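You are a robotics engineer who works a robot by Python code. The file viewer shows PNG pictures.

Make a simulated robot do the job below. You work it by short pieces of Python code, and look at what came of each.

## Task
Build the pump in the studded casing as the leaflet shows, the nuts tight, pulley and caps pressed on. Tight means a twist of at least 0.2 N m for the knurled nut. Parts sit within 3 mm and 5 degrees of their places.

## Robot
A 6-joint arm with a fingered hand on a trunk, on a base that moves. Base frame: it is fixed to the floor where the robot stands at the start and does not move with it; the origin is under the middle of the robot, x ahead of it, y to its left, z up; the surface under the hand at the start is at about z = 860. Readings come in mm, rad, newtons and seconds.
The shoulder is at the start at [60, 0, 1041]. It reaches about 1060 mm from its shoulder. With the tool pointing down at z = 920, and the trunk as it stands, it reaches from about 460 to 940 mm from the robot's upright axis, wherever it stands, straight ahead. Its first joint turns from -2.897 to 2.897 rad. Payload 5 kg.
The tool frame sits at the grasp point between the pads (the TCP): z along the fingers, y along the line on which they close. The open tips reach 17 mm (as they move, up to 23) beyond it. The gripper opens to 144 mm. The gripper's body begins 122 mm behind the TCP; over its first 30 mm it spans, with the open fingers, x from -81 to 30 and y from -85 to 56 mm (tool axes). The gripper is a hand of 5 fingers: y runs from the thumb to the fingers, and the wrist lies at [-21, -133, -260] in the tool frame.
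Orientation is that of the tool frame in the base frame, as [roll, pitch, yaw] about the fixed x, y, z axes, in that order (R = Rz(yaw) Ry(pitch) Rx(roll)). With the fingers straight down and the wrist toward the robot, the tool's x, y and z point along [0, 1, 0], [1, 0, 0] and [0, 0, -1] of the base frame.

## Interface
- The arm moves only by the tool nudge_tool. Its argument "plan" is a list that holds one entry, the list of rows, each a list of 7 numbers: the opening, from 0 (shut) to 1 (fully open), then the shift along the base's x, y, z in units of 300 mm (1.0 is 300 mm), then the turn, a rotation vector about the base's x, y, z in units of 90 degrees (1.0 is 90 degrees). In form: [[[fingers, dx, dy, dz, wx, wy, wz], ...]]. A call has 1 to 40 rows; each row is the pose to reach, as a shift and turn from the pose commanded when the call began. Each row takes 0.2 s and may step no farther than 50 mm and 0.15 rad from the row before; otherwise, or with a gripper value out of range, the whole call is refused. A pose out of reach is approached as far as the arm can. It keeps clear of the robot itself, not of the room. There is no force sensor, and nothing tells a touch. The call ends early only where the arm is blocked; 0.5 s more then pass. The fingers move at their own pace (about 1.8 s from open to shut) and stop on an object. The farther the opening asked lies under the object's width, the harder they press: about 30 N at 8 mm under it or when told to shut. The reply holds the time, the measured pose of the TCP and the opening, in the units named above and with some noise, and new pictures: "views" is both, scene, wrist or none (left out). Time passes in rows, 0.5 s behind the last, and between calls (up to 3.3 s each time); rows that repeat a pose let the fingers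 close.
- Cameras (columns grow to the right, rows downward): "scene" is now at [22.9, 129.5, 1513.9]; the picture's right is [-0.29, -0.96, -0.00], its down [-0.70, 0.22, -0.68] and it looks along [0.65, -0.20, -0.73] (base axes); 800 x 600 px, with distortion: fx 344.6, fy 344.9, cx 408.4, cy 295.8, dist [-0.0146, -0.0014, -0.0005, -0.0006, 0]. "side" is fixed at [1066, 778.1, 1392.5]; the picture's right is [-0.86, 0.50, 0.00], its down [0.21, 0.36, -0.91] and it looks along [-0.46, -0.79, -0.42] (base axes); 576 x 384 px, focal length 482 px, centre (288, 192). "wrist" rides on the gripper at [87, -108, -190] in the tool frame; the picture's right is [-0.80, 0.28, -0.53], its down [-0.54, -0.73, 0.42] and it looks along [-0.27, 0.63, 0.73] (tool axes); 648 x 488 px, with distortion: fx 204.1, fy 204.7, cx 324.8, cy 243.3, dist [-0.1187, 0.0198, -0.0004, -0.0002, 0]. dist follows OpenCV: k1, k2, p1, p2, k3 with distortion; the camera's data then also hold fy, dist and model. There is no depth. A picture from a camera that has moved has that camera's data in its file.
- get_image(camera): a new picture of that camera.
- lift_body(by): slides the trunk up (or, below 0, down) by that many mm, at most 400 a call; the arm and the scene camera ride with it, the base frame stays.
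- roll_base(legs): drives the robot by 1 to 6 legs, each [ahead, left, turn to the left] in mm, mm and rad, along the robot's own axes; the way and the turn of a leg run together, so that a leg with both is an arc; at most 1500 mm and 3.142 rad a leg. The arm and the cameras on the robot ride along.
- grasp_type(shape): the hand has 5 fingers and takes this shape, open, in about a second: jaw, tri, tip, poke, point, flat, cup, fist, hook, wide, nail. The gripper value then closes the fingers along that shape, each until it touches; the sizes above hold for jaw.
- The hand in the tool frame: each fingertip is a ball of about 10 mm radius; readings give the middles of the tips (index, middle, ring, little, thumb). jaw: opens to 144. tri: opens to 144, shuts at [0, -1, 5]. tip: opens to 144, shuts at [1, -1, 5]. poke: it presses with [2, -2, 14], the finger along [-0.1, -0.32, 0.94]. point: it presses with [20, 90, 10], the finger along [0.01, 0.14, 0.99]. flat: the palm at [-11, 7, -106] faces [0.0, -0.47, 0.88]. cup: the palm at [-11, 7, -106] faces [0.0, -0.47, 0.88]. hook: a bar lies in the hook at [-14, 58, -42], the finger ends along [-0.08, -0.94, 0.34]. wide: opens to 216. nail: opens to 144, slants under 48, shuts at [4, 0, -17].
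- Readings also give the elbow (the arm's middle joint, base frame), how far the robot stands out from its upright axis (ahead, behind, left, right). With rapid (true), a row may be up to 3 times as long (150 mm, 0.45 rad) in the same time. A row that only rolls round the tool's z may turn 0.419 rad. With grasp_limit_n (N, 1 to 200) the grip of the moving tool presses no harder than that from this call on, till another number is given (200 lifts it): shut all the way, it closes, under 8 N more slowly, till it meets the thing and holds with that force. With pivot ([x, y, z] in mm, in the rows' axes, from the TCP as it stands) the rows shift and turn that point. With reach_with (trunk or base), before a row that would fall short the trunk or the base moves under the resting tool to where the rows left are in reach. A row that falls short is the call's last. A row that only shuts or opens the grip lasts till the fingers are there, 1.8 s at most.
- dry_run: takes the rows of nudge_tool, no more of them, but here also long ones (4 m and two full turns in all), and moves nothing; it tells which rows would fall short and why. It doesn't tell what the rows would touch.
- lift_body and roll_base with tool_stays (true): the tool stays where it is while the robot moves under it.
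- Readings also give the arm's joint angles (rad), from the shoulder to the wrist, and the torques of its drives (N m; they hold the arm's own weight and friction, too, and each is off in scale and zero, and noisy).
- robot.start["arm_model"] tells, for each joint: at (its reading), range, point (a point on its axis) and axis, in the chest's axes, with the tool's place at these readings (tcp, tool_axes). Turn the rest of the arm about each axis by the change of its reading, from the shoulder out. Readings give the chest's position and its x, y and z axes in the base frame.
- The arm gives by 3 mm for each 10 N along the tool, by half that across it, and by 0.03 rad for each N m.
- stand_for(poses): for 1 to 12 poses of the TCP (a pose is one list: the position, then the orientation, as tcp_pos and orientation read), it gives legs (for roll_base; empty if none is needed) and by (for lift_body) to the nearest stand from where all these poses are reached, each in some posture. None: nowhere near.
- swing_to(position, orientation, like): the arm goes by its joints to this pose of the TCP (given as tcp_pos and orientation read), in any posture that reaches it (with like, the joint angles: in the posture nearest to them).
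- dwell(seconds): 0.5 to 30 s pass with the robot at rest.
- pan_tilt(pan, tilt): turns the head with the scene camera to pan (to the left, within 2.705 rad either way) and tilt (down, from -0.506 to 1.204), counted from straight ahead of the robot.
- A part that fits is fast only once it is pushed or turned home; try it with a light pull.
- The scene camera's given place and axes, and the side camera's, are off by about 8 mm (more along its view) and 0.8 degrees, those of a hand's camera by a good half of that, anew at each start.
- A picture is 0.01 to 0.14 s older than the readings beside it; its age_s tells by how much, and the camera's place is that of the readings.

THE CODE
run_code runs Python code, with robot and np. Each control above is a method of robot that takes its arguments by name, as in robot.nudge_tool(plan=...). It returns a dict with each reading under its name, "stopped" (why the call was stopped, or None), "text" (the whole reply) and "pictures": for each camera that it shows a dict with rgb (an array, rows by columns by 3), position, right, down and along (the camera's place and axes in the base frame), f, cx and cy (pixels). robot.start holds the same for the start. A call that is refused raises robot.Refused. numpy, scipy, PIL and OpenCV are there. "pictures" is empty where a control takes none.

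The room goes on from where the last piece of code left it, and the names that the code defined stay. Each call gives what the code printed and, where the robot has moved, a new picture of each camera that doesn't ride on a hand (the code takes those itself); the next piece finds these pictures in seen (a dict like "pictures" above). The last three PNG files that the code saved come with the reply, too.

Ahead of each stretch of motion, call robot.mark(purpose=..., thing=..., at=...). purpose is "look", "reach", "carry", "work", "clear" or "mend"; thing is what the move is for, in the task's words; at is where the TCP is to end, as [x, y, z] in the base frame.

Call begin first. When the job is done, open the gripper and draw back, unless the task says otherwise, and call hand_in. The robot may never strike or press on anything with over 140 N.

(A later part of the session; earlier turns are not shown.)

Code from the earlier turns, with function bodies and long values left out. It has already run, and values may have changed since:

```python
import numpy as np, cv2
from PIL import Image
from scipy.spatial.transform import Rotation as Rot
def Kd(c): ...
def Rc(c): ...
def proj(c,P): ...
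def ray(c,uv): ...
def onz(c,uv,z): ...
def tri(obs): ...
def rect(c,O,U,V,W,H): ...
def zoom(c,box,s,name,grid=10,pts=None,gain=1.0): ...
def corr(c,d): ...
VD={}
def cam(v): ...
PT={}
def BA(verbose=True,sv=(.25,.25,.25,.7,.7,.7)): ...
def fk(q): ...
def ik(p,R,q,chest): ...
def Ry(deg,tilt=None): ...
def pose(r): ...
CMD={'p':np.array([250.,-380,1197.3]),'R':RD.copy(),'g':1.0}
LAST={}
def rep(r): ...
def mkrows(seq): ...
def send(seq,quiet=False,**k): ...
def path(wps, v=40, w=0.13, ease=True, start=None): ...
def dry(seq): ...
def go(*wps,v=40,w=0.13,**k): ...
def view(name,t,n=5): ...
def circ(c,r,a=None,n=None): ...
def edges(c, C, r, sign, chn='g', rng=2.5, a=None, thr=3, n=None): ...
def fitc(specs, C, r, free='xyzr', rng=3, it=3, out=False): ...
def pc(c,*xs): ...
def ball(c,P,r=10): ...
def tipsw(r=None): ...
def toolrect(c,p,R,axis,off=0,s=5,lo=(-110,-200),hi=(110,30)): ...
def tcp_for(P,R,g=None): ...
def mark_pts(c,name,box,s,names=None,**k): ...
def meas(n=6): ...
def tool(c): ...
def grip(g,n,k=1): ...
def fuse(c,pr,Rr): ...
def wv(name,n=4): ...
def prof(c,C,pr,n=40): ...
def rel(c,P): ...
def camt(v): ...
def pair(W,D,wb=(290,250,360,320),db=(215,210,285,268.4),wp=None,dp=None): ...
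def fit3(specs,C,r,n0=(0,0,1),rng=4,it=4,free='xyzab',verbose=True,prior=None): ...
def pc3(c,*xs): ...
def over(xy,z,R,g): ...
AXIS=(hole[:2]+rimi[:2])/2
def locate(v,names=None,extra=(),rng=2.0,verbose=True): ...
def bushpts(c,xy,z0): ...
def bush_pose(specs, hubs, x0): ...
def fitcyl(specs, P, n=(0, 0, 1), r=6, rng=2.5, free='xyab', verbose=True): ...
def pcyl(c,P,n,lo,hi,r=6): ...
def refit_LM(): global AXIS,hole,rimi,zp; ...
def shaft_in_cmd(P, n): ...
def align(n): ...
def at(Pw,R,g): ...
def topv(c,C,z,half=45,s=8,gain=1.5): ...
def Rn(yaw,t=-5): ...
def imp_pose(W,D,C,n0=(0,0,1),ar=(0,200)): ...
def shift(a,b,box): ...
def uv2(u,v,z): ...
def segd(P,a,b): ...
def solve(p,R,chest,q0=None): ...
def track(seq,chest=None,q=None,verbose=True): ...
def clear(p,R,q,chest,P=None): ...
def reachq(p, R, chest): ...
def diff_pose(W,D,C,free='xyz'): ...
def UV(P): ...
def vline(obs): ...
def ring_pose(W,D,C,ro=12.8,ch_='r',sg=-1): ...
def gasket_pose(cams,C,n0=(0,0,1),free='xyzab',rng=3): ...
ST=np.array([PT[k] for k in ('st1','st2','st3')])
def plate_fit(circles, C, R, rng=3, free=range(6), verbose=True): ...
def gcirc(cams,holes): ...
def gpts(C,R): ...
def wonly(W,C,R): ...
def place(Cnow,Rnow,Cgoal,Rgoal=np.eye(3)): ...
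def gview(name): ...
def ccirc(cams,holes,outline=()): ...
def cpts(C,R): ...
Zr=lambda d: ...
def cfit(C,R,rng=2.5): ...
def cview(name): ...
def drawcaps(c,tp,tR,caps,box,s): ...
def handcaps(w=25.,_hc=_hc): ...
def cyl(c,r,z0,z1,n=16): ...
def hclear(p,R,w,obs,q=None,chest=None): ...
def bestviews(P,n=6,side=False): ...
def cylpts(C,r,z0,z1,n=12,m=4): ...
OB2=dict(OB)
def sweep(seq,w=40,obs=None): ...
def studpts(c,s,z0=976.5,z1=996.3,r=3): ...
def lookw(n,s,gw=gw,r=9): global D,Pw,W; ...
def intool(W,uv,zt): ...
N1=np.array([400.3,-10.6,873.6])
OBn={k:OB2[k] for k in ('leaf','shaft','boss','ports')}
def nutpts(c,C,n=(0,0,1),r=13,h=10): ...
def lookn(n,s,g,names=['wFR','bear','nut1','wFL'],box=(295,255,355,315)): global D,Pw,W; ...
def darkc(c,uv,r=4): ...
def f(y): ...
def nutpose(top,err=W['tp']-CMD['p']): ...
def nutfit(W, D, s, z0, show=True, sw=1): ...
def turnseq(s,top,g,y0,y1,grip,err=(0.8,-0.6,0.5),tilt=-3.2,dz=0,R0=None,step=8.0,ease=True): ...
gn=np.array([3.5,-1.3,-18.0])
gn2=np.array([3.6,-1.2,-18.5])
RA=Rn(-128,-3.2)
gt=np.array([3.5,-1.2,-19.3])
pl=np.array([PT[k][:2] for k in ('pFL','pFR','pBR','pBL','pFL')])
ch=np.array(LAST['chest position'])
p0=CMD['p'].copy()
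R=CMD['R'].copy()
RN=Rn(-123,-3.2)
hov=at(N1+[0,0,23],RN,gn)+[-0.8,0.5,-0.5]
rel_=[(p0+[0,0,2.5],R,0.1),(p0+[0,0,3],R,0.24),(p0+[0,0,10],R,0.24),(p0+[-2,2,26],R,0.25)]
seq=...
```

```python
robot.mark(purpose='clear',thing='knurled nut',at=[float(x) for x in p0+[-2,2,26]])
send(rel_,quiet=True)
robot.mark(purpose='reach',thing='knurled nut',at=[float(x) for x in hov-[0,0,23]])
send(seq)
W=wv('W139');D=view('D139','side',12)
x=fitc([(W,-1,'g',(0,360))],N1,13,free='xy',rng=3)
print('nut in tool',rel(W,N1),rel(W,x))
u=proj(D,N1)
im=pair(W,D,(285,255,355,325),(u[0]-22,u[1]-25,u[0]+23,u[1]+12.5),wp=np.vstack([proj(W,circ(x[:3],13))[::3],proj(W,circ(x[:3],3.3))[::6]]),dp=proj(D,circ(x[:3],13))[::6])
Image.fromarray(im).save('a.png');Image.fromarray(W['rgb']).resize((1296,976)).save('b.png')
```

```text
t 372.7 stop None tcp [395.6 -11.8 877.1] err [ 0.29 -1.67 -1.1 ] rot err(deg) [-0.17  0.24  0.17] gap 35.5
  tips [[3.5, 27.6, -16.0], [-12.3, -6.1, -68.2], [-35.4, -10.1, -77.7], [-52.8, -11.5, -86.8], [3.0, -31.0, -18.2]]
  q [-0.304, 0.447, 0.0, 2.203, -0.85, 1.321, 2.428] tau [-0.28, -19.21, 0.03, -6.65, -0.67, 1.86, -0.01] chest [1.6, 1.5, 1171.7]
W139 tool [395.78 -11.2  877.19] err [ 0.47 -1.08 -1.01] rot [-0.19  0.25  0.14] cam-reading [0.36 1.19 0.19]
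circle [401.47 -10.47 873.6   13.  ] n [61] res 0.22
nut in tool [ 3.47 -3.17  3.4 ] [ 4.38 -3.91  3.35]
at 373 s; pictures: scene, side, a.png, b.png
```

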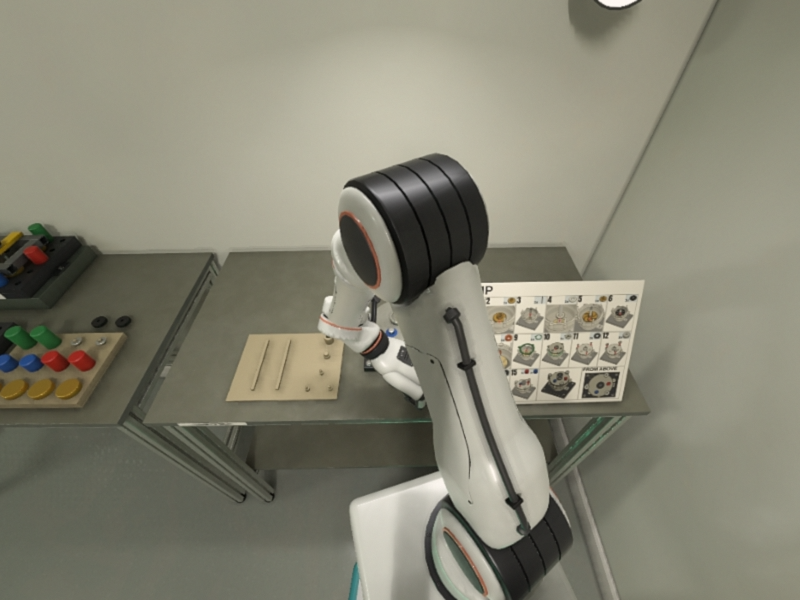

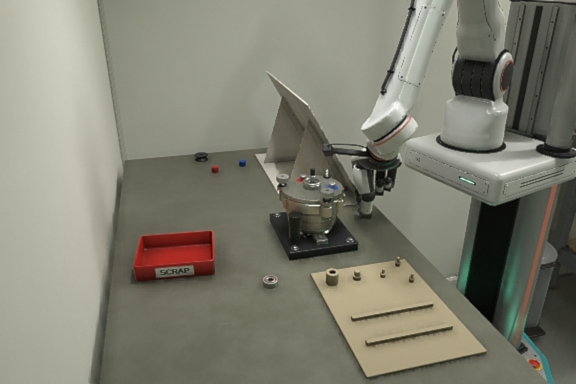

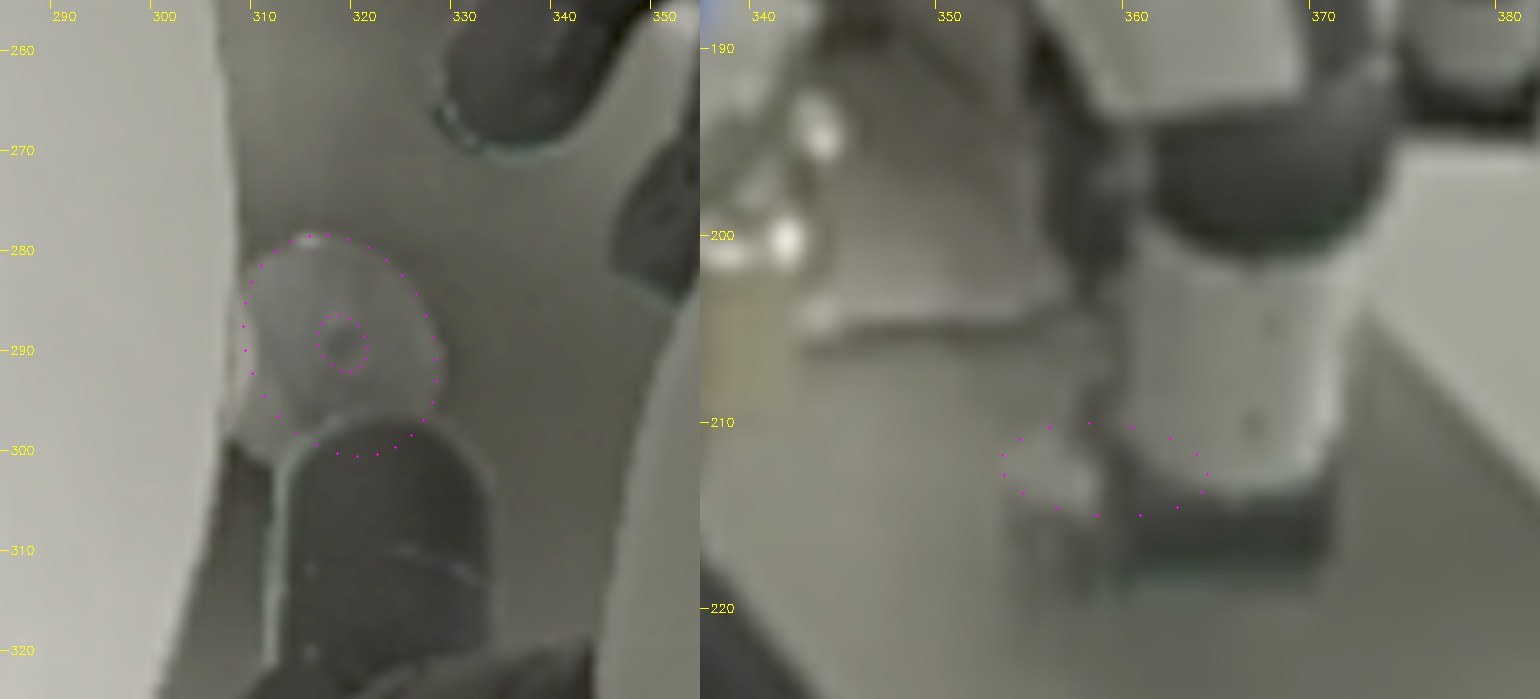

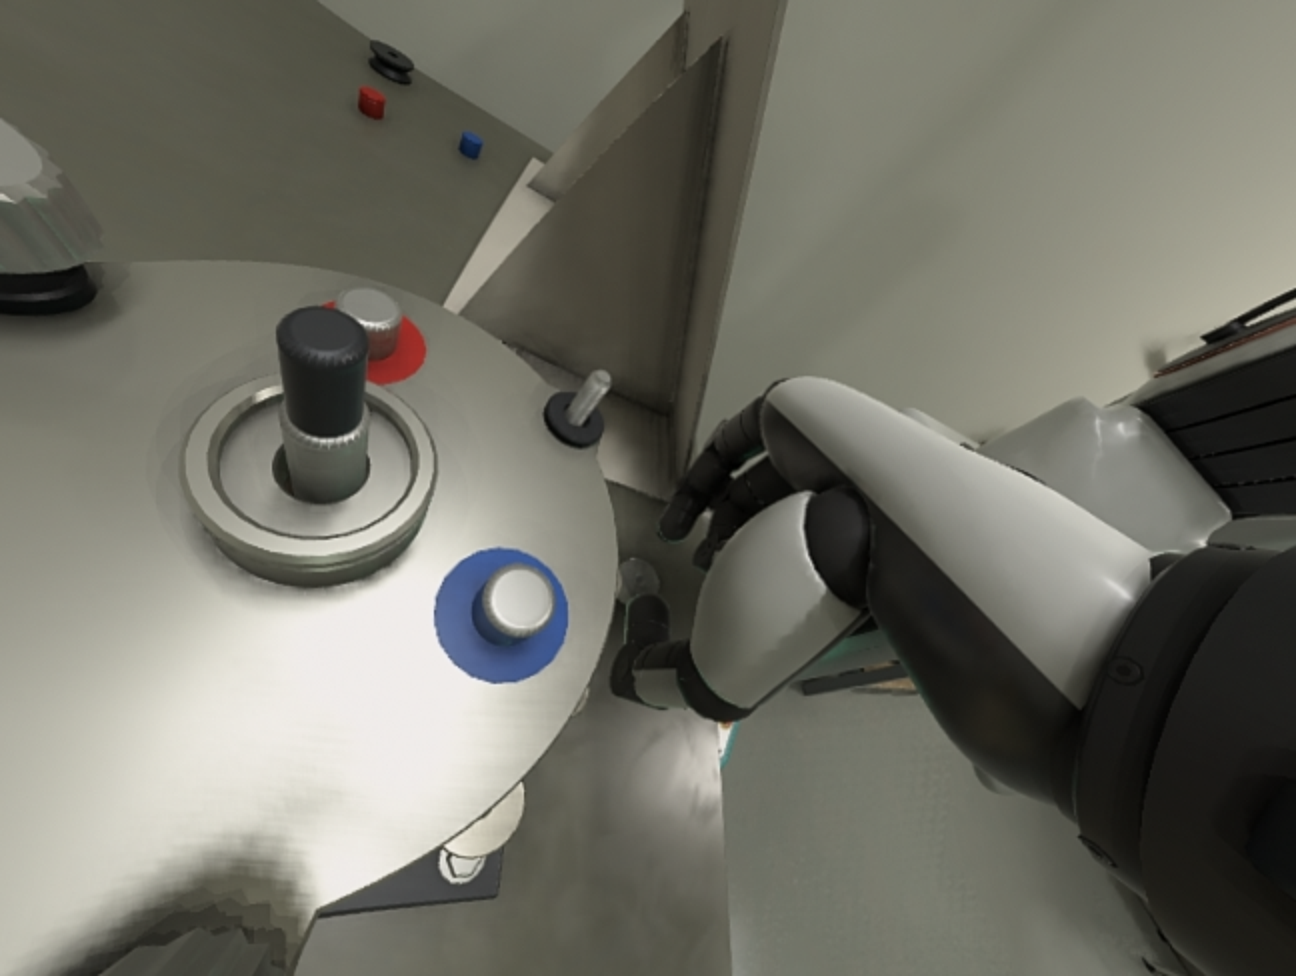

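```python
xx=0.6*x[:3]+0.4*N1
d=xx-(W['tp']+W['tR']@gn)+[0,0,-0.4];print(d)
p0=CMD['p'].copy();pg=p0+d
dn=[(p0+np.r_[d[:2],d[2]*f],RN,0.25) for f in (0.3,0.65,0.9,1.0)]+[(pg,RN,0.25)]
cl=[(pg,RN,0)]*3
up=[(pg+[0,0,z],RN,0) for z in (3,8,16,25)]
send(dn+cl,grasp_limit_n=15)
W=wv('W140')
robot.mark(purpose='carry',thing='knurled nut',at=[486.,-25.,980.])
send(up)
W=wv('W141');D=view('D141','side',5)
uw=darkc(W,(331,281.8),4.2);print(uw,intool(W,uw,-18.3))
C=W['tp']+W['tR']@intool(W,uw,-18.3);u=proj(D,C)
im=pair(W,D,(305,258,355,308),(u[0]-14,u[1]-12,u[0]+14,u[1]+12),wp=nutpts(W,C)[::2],dp=nutpts(D,C)[::3])
Image.fromarray(im).save('a.png');Image.fromarray(cam('W140')['rgb']).resize((1296,976)).save('b.png')
```

```text
[  0.95   0.59 -21.88]
t 375.7 stop None tcp [396.1 -10.6 856.7] err [-0.16 -1.06  0.37] rot err(deg) [-0.17  0.24  0.17] gap 20.0
  tips [[4.1, 19.1, -16.1], [-12.1, -4.8, -80.9], [-35.2, -9.3, -91.2], [-51.8, -9.4, -97.8], [2.8, -24.0, -18.6]]
  q [-0.304, 0.503, 0.0, 2.192, -0.843, 1.272, 2.47] tau [-0.46, -19.99, 0.0, -6.3, -0.69, 1.82, -0.02] chest [1.6, 1.5, 1171.7]
W140 tool [396.21 -10.47 856.72] err [-0.05 -0.93  0.4 ] rot [-0.2   0.21  0.11] cam-reading [0.22 0.26 0.05]
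t 377.1 stop None tcp [395.5 -10.1 882.8] err [-0.76 -0.56  1.47] rot err(deg) [-0.1   0.34  0.11] gap 20.5
  tips [[4.1, 19.1, -16.1], [-12.1, -3.6, -83.7], [-35.9, -7.6, -93.5], [-51.3, -7.9, -100.2], [2.8, -24.0, -18.6]]
  q [-0.304, 0.436, 0.0, 2.203, -0.85, 1.335, 2.417] tau [-0.87, -18.79, 0.28, -7.32, -0.91, 1.93, 0.02] chest [1.7, 1.5, 1171.6]
W141 tool [395.87 -10.02 883.12] err [-0.4  -0.49  1.8 ] rot [-0.18  0.27  0.08] cam-reading [0.73 0.15 0.65]
[nan nan] [nan nan nan]
Traceback (most recent call last):
  File "code199", line 14, in <module>
    im=pair(W,D,(305,258,355,308),(u[0]-14,u[1]-12,u[0]+14,u[1]+12),wp=nutpts(W,C)[::2],dp=nutpts(D,C)[::3])
  File "code26", line 9, in pair
    a=zoom(W,wb,700/(wb[3]-wb[1]),None,gain=1.7,pts=wp);b=zoom(D,db,700.01/(db[3]-db[1]),None,gain=1.5,pts=dp);return np.hstack([a[:699],b[:699]])
                                                          ~~~~^^^^^^^^^^^^^^^^^^^^^^^^^^^^^^^^^^^^^^^^^^^^^^^^
  File "code3", line 6, in zoom
    im=cv2.warpAffine(rgb,M,(int((x1-x0)*s),int((y1-y0)*s)),flags=cv2.INTER_CUBIC)
                             ~~~^^^^^^^^^^^
ValueError: cannot convert float NaN to integer
at 377 s; pictures: scene, side
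```

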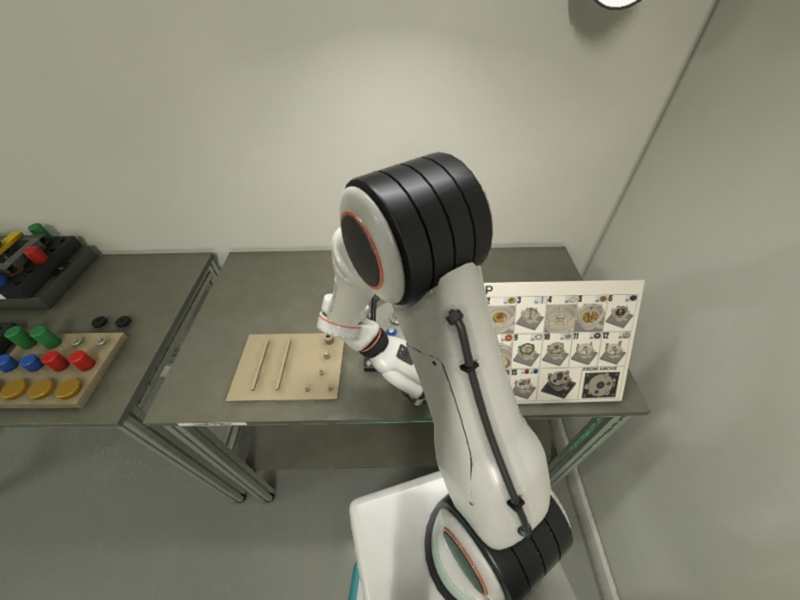

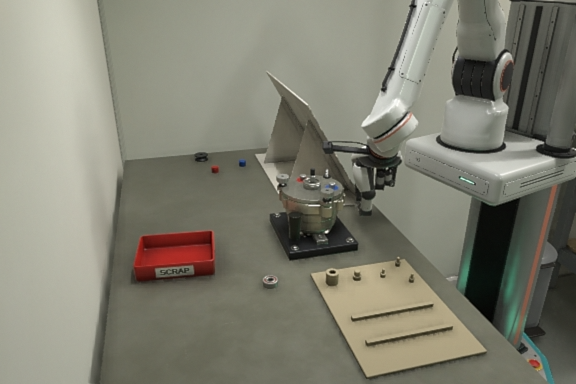

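```python
C=W['tp']+W['tR']@np.array([3.6,-1.2,-17.5]);u=proj(D,C)
im=pair(W,D,(305,258,355,308),(u[0]-14,u[1]-12,u[0]+14,u[1]+12),wp=nutpts(W,C)[::2],dp=nutpts(D,C)[::3])
Image.fromarray(im).save('a.png');Image.fromarray(cam('W140')['rgb']).resize((1296,976)).save('b.png')
nailcaps=handcaps
def tipcaps(w=26.):
    c=nailcaps(w);h=w/2+10
    c[0]=((0,-1-h,5),(0,-1-h*.9-11,-17),10.5);c[1]=((0,-1-h*.9-11,-17),(0,-h*.5-35,-62),13);c[2]=((0,-h*.5-35,-62),(-3,-52,-122),21)
    c[3]=((3,-1+h,5),(6,-1+h*.9+16,-9),10.5);c[4]=((6,-1+h*.9+16,-9),(9,h*.6+37,-38),11.5);c[5]=((9,h*.6+37,-38),(14,47,-97),12)
    return c
handcaps=tipcaps
gtip=np.array([1.5,-1,4.]);ch=np.array(LAST['chest position'])
for i in (2,1,0):
    print('st',i+1)
    ob=dict(OBn);ob['studs']=np.vstack([cylpts(ST[j],13,978,998.5,16,3) for j in range(3) if j!=i])
    rows={}
    for sweepy in (range(-135,-241,-10),range(-125,-4,10)):
        q=np.array([-0.1,0.6,0,1.5,-0.9,1.9,2.1])
        for yaw in sweepy:
            R=Ry(yaw);p=at([ST[i][0],ST[i][1],992],R,gtip);q,e=ik(p,R,q,ch);rows[yaw]=(hclear(p,R,33,ob,q,ch),q.round(2)[[4,5,6]],round(e,1))
    for yaw in sorted(rows): print(yaw,*rows[yaw])
handcaps=nailcaps
```

```text
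st 3
-235 {'leaf': 27, 'shaft': 41, 'boss': 33, 'ports': 20, 'studs': 64} [-0.12  1.73  3.17] 0.0
-225 {'leaf': 36, 'shaft': 40, 'boss': 28, 'ports': 16, 'studs': 59} [-0.22  1.8   3.04] 0.0
-215 {'leaf': 45, 'shaft': 34, 'boss': 23, 'ports': 13, 'studs': 55} [-0.33  1.86  2.91] 0.0
-205 {'leaf': 49, 'shaft': 28, 'boss': 19, 'ports': 12, 'studs': 51} [-0.42  1.91  2.78] 0.0
-195 {'leaf': 51, 'shaft': 21, 'boss': 14, 'ports': 12, 'studs': 50} [-0.52  1.93  2.66] 0.0
-185 {'leaf': 50, 'shaft': 16, 'boss': 11, 'ports': 13, 'studs': 49} [-0.6   1.94  2.55] 0.0
-175 {'leaf': 42, 'shaft': 11, 'boss': 8, 'ports': 16, 'studs': 51} [-0.67  1.93  2.45] 0.0
-165 {'leaf': 34, 'shaft': 7, 'boss': 6, 'ports': 20, 'studs': 53} [-0.74  1.9   2.36] 0.0
-155 {'leaf': 25, 'shaft': 6, 'boss': 6, 'ports': 23, 'studs': 57} [-0.8   1.86  2.27] 0.0
-145 {'leaf': 17, 'shaft': 8, 'boss': 7, 'ports': 19, 'studs': 61} [-0.85  1.8   2.2 ] 0.0
-135 {'leaf': 11, 'shaft': 12, 'boss': 9, 'ports': 16, 'studs': 60} [-0.9   1.73  2.13] 0.0
-125 {'leaf': 8, 'shaft': 17, 'boss': 13, 'ports': 14, 'studs': 60} [-0.94  1.65  2.07] 0.0
-115 {'leaf': 9, 'shaft': 23, 'boss': 17, 'ports': 13, 'studs': 61} [-0.98  1.56  2.02] 0.0
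-105 {'leaf': 10, 'shaft': 30, 'boss': 21, 'ports': 15, 'studs': 63} [-1.02  1.46  1.97] 0.0
-95 {'leaf': 14, 'shaft': 36, 'boss': 26, 'ports': 17, 'studs': 67} [-1.06  1.35  1.91] 0.0
-85 {'leaf': 10, 'shaft': 42, 'boss': 30, 'ports': 20, 'studs': 72} [-1.09  1.24  1.86] 0.0
-75 {'leaf': 5, 'shaft': 48, 'boss': 35, 'ports': 25, 'studs': 73} [-1.13  1.12  1.81] 0.0
-65 {'leaf': 4, 'shaft': 50, 'boss': 37, 'ports': 23, 'studs': 66} [-1.17  0.99  1.75] 0.0
-55 {'leaf': -1, 'shaft': 46, 'boss': 33, 'ports': 18, 'studs': 59} [-1.2   0.85  1.68] 0.0
-45 {'leaf': -1, 'shaft': 40, 'boss': 28, 'ports': 13, 'studs': 52} [-1.21  0.69  1.59] 0.0
-35 {'leaf': -12, 'shaft': 33, 'boss': 23, 'ports': 10, 'studs': 47} [-1.2   0.53  1.47] 0.0
-25 {'leaf': -18, 'shaft': 25, 'boss': 17, 'ports': 8, 'studs': 43} [-1.13  0.36  1.29] 0.0
-15 {'leaf': -10, 'shaft': 17, 'boss': 12, 'ports': 8, 'studs': 41} [-0.82  0.2   0.88] 0.0
-5 {'leaf': -7, 'shaft': 9, 'boss': 7, 'ports': 11, 'studs': 42} [ 0.26  0.14 -0.37] 0.0
st 2
-235 {'leaf': 96, 'shaft': 2, 'boss': 4, 'ports': 30, 'studs': 53} [-0.21  1.93  3.16] 0.0
-225 {'leaf': 92, 'shaft': -1, 'boss': 3, 'ports': 25, 'studs': 52} [-0.33  2.03  3.  ] 0.0
-215 {'leaf': 85, 'shaft': 0, 'boss': 3, 'ports': 19, 'studs': 47} [-0.45  2.12  2.83] 0.0
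-205 {'leaf': 78, 'shaft': 6, 'boss': 5, 'ports': 14, 'studs': 43} [-0.57  2.18  2.67] 0.0
-195 {'leaf': 72, 'shaft': 14, 'boss': 8, 'ports': 10, 'studs': 41} [-0.68  2.22  2.52] 0.0
-185 {'leaf': 67, 'shaft': 22, 'boss': 13, 'ports': 8, 'studs': 42} [-0.77  2.23  2.39] 0.0
-175 {'leaf': 64, 'shaft': 28, 'boss': 17, 'ports': 8, 'studs': 44} [-0.84  2.21  2.27] 0.0
-165 {'leaf': 63, 'shaft': 29, 'boss': 22, 'ports': 11, 'studs': 49} [-0.9   2.16  2.17] 0.0
-155 {'leaf': 63, 'shaft': 29, 'boss': 27, 'ports': 14, 'studs': 55} [-0.94  2.09  2.09] 0.0
-145 {'leaf': 64, 'shaft': 31, 'boss': 31, 'ports': 19, 'studs': 62} [-0.97  2.01  2.02] 0.0
-135 {'leaf': 59, 'shaft': 35, 'boss': 36, 'ports': 24, 'studs': 62} [-1.    1.9   1.96] 0.0
-125 {'leaf': 56, 'shaft': 40, 'boss': 37, 'ports': 28, 'studs': 63} [-1.02  1.79  1.91] 0.0
-115 {'leaf': 51, 'shaft': 41, 'boss': 32, 'ports': 33, 'studs': 65} [-1.04  1.67  1.87] 0.0
-105 {'leaf': 40, 'shaft': 41, 'boss': 28, 'ports': 37, 'studs': 64} [-1.06  1.55  1.82] 0.0
-95 {'leaf': 33, 'shaft': 35, 'boss': 23, 'ports': 42, 'studs': 60} [-1.08  1.41  1.78] 0.0
-85 {'leaf': 30, 'shaft': 28, 'boss': 18, 'ports': 44, 'studs': 57} [-1.1   1.28  1.73] 0.0
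-75 {'leaf': 33, 'shaft': 22, 'boss': 14, 'ports': 39, 'studs': 56} [-1.12  1.14  1.68] 0.0
-65 {'leaf': 38, 'shaft': 16, 'boss': 11, 'ports': 35, 'studs': 56} [-1.14  0.99  1.63] 0.0
-55 {'leaf': 42, 'shaft': 12, 'boss': 8, 'ports': 30, 'studs': 58} [-1.16  0.84  1.56] 0.0
-45 {'leaf': 44, 'shaft': 8, 'boss': 6, 'ports': 26, 'studs': 59} [-1.16  0.68  1.48] 0.0
-35 {'leaf': 44, 'shaft': 8, 'boss': 6, 'ports': 21, 'studs': 55} [-1.13  0.52  1.36] 0.0
-25 {'leaf': 42, 'shaft': 10, 'boss': 7, 'ports': 17, 'studs': 51} [-1.03  0.36  1.17] 0.0
-15 {'leaf': 39, 'shaft': 14, 'boss': 10, 'ports': 14, 'studs': 50} [-0.71  0.22  0.74] 0.0
-5 {'leaf': 39, 'shaft': 19, 'boss': 13, 'ports': 12, 'studs': 49} [ 0.14  0.17 -0.25] 0.0
st 1
-235 {'leaf': 69, 'shaft': 35, 'boss': 27, 'ports': 50, 'studs': 58} [-0.03  1.73  3.34] 0.0
-225 {'leaf': 86, 'shaft': 42, 'boss': 32, 'ports': 52, 'studs': 61} [-0.15  1.83  3.2 ] 0.0
-215 {'leaf': 106, 'shaft': 48, 'boss': 36, 'ports': 47, 'studs': 65} [-0.26  1.92  3.05] 0.0
-205 {'leaf': 127, 'shaft': 54, 'boss': 41, 'ports': 43, 'studs': 70} [-0.38  2.    2.9 ] 0.0
-195 {'leaf': 149, 'shaft': 60, 'boss': 46, 'ports': 38, 'studs': 76} [-0.49  2.06  2.75] 0.0
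-185 {'leaf': 146, 'shaft': 57, 'boss': 44, 'ports': 31, 'studs': 76} [-0.59  2.1   2.61] 0.0
-175 {'leaf': 139, 'shaft': 51, 'boss': 39, 'ports': 25, 'studs': 69} [-0.68  2.11  2.48] 0.0
-165 {'leaf': 133, 'shaft': 44, 'boss': 34, 'ports': 20, 'studs': 62} [-0.76  2.1   2.37] 0.0
-155 {'leaf': 128, 'shaft': 36, 'boss': 27, 'ports': 16, 'studs': 57} [-0.82  2.07  2.27] 0.0
-145 {'leaf': 125, 'shaft': 28, 'boss': 21, 'ports': 14, 'studs': 53} [-0.87  2.01  2.18] 0.0
-135 {'leaf': 123, 'shaft': 20, 'boss': 16, 'ports': 14, 'studs': 51} [-0.91  1.94  2.11] 0.0
-125 {'leaf': 123, 'shaft': 12, 'boss': 11, 'ports': 17, 'studs': 51} [-0.95  1.85  2.04] 0.0
-115 {'leaf': 124, 'shaft': 8, 'boss': 9, 'ports': 21, 'studs': 54} [-0.98  1.76  1.99] 0.0
-105 {'leaf': 121, 'shaft': 6, 'boss': 8, 'ports': 26, 'studs': 56} [-1.01  1.65  1.93] 0.0
-95 {'leaf': 118, 'shaft': 9, 'boss': 9, 'ports': 32, 'studs': 51} [-1.04  1.53  1.89] 0.0
-85 {'leaf': 112, 'shaft': 15, 'boss': 12, 'ports': 36, 'studs': 48} [-1.06  1.41  1.84] 0.0
-75 {'leaf': 103, 'shaft': 23, 'boss': 16, 'ports': 41, 'studs': 47} [-1.09  1.28  1.79] 0.0
-65 {'leaf': 96, 'shaft': 31, 'boss': 22, 'ports': 45, 'studs': 49} [-1.12  1.15  1.74] 0.0
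-55 {'leaf': 91, 'shaft': 31, 'boss': 27, 'ports': 50, 'studs': 53} [-1.15  1.01  1.69] 0.0
-45 {'leaf': 91, 'shaft': 31, 'boss': 32, 'ports': 52, 'studs': 58} [-1.17  0.86  1.63] 0.0
-35 {'leaf': 94, 'shaft': 32, 'boss': 36, 'ports': 47, 'studs': 64} [-1.19  0.71  1.55] 0.0
-25 {'leaf': 101, 'shaft': 35, 'boss': 41, 'ports': 43, 'studs': 67} [-1.18  0.55  1.45] 0.0
-15 {'leaf': 105, 'shaft': 40, 'boss': 46, 'ports': 38, 'studs': 67} [-1.11  0.38  1.28] 0.0
-5 {'leaf': 106, 'shaft': 45, 'boss': 44, 'ports': 34, 'studs': 68} [-0.88  0.23  0.95] 0.0
at 377 s; pictures: a.png, b.png
```

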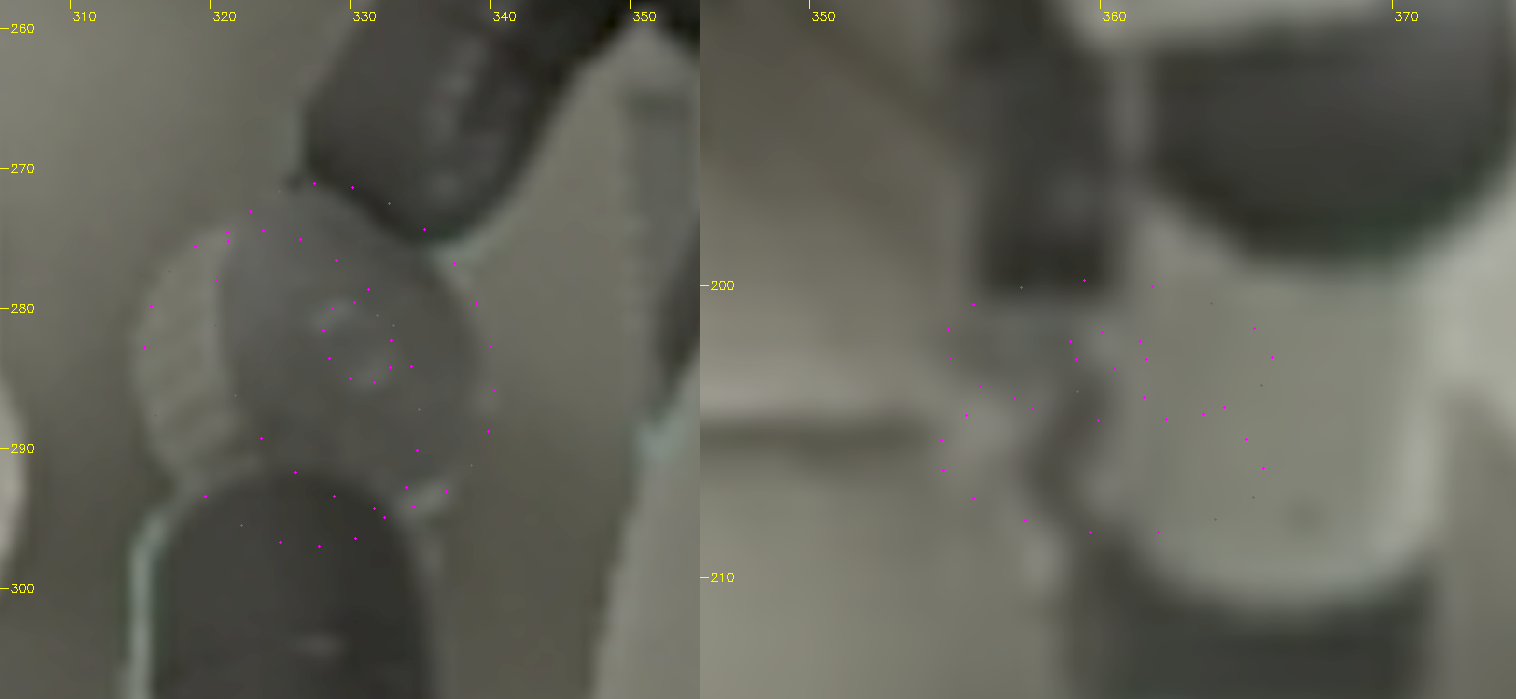

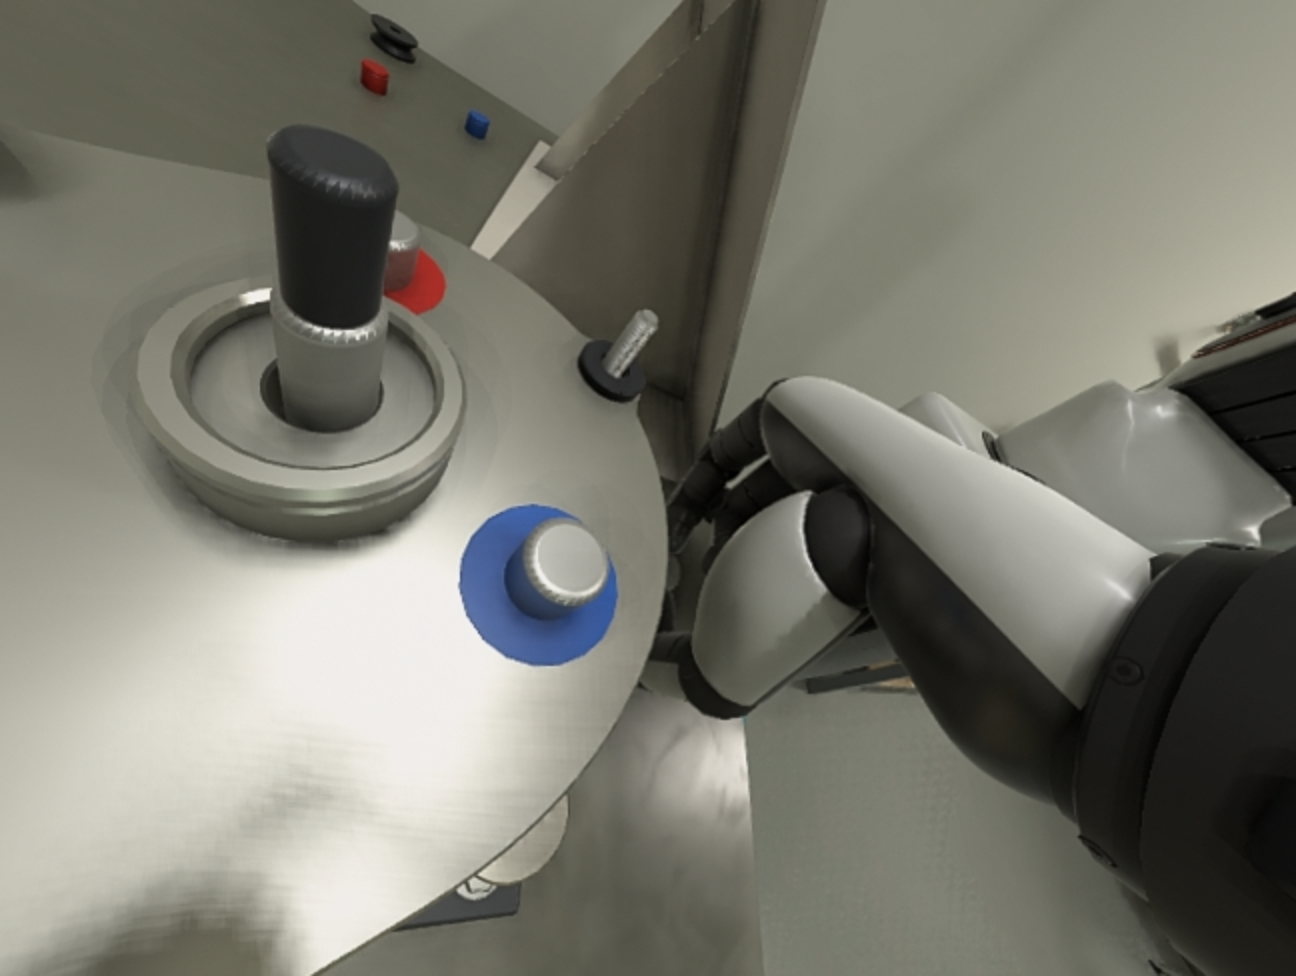

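```python
gn3=intool(W,(330.0,282.6),-17.3);print(gn3)
RA=Rn(-93,-3.2)@Rot.from_rotvec([0,np.radians(-4),0]).as_matrix()
print('nut normal if +7 about tool y:',Rot.from_rotvec(RA[:,1]*np.radians(7)).apply(RA@Rn(-93,-3.2).T@[0,0,1.]))
ph=at([ST[2][0],ST[2][1],996.3+4+13.3],RA,gn3)+[-0.3,0.5,-0.8]
seq=path([((398,0,945),Rn(-118,-3.2),0),((435,-5,1012),Rn(-102,-3.2),0),(ph+[-6,5,15],RA,0),(ph,RA,0)],v=30,w=0.1)
sweep(seq+[(ph-[0,0,17],RA,0)],26);print(ph)
```

```text
[  4.08  -1.62 -17.3 ]
nut normal if +7 about tool y: [-0.05  0.    1.  ]
11 rows {'leaf': (11, 7), 'shaft': (39, 9), 'boss': (27, 10), 'ports': (5, 10), 'cover': (8, 10), 'st1': (56, 10), 'st2': (88, 10), 'st3': (7, 10), 'tray': (272, 10), 'plate': (44, 0), 'casing': (8, 10)} q [-0.27  0.26  0.    2.12 -1.1   1.4   1.88] step 0.1
[481.15 -30.49 995.94]
at 377 s; pictures: none, as the robot has not moved
```

```python
RA=Rn(-91,-3.2)@Rot.from_rotvec([0,np.radians(-4),0]).as_matrix()
ph=at([ST[2][0],ST[2][1],996.3+4+13.3],RA,gn3)+[-0.3,0.8,-0.8]
seq=path([((398,2,945),Rn(-118,-3.2),0),((435,0,1010),Rn(-102,-3.2),0),(ph+[-6,7,13],RA,0),(ph,RA,0)],v=30,w=0.1)
sweep(seq+[(ph-[0,0,17],RA,0)],26)
send(seq,grasp_limit_n=15)
lookn(142,ST[2],gn3,names=['wFR','bear','wFL'])
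```

```text
11 rows {'leaf': (14, 10), 'shaft': (40, 9), 'boss': (28, 10), 'ports': (7, 10), 'cover': (8, 10), 'st1': (57, 0), 'st2': (88, 9), 'st3': (6, 10), 'tray': (270, 10), 'plate': (45, 0), 'casing': (8, 10)} q [-0.27  0.25  0.    2.14 -1.11  1.38  1.88] step 0.1
t 379.5 stop None tcp [480.6 -30.6 997.1] err [-0.63 -0.23  1.16] rot err(deg) [ 0.14  0.3  -0.28] gap 19.6
  tips [[5.0, 18.0, -16.3], [-12.1, -3.6, -83.7], [-35.9, -7.6, -93.5], [-51.3, -7.9, -100.2], [2.5, -23.1, -18.3]]
  q [-0.269, 0.22, 0.0, 2.119, -1.107, 1.428, 1.826] tau [-0.79, -18.66, 0.24, -11.65, -1.85, 0.75, 0.07] chest [1.6, 1.4, 1171.7]
W142 tool [481.71 -29.63 997.37] err [0.48 0.74 1.43] rot [ 0.08  0.25 -0.31] cam-reading [2.23 1.93 0.54]
W142 located by 1 d [-0.22 -0.35  0.09  0.1  -0.05  0.09] res 0.1 tool [482.04 -29.89 997.32] err [0.81 0.48 1.38]
nut top [ 487.45  -27.47 1014.16] stud [486.85 -28.7  996.35]
at 379 s; pictures: scene, side, a.png, b.png
```

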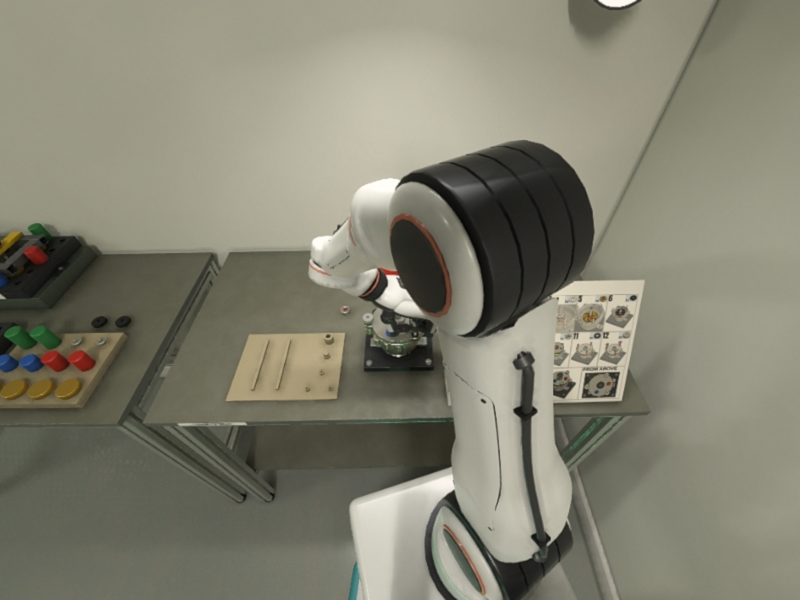

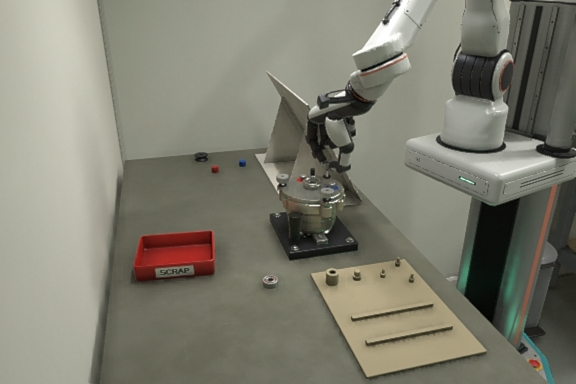

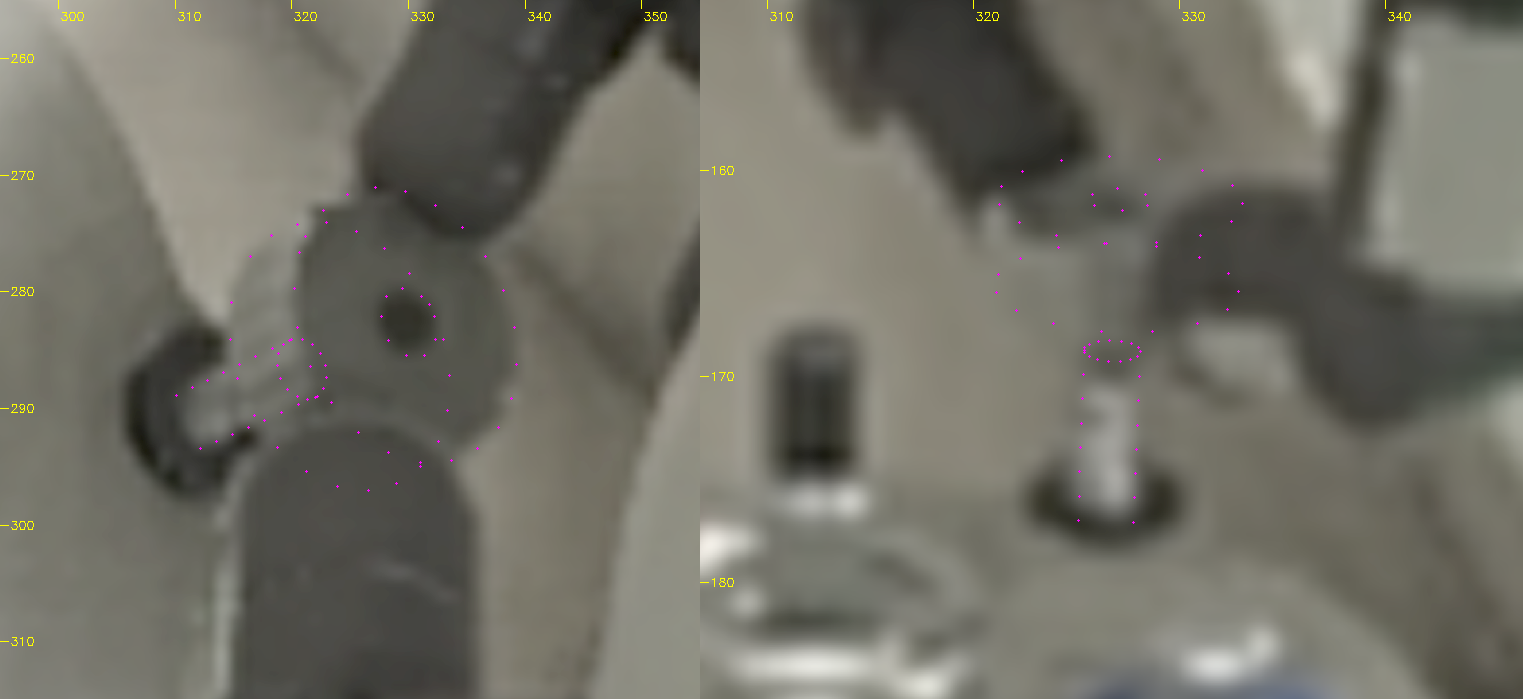

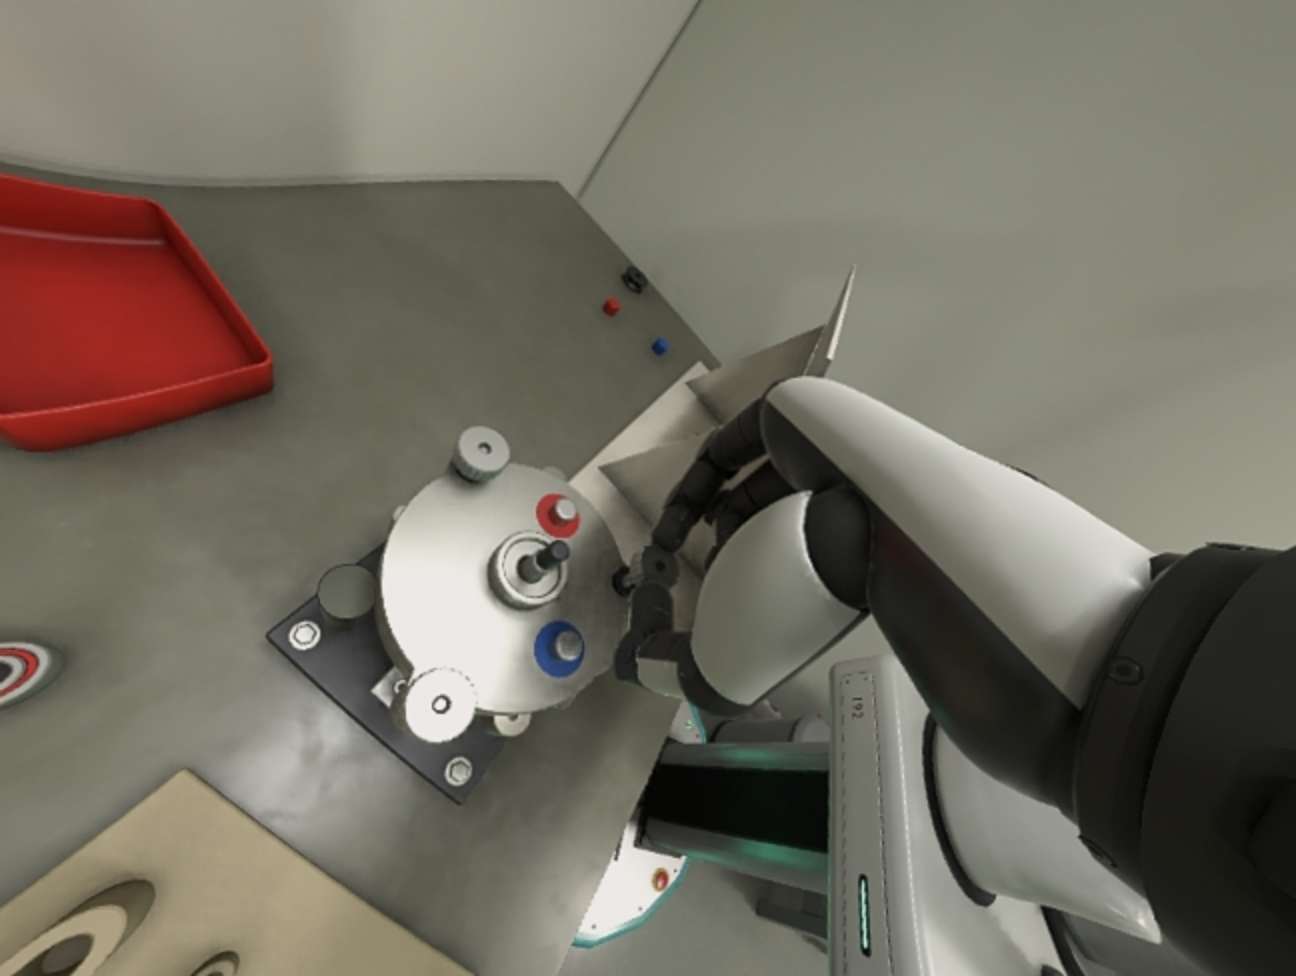

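```python
p0=CMD['p']+[-0.5,-0.8,0]
send([(p0-[0,0,dz],RA,0) for dz in (2.5,5,7.5,10.5,13.5,16,17.5)])
lookn(143,ST[2],gn3,names=['wFR','bear','wFL'])
```

```text
t 381.4 stop None tcp [483.1 -30.9 981.5] err [2.37 0.27 3.06] rot err(deg) [ 0.14 -0.04 -0.33] gap 20.4
  tips [[3.9, 18.7, -15.6], [-12.1, -3.6, -83.7], [-36.1, -5.1, -93.0], [-51.3, -7.9, -100.2], [2.5, -23.1, -18.3]]
  q [-0.267, 0.248, 0.0, 2.131, -1.105, 1.388, 1.869] tau [-0.88, -17.59, 0.01, -11.23, -1.27, 0.14, 0.05] chest [1.2, 1.3, 1171.7]
W143 tool [482.48 -31.2  981.29] err [ 1.75 -0.03  2.85] rot [ 0.09 -0.01 -0.36] cam-reading [-1.24 -0.6  -0.42]
W143 located by 1 d [ 0.62 -0.12  0.29  0.1   0.09 -0.02] res 0.1 tool [481.98 -31.62 981.51] err [ 1.25 -0.44  3.07]
nut top [487.31 -29.2  998.37] stud [486.85 -28.7  996.35]
at 381 s; pictures: scene, side, a.png, b.png
```

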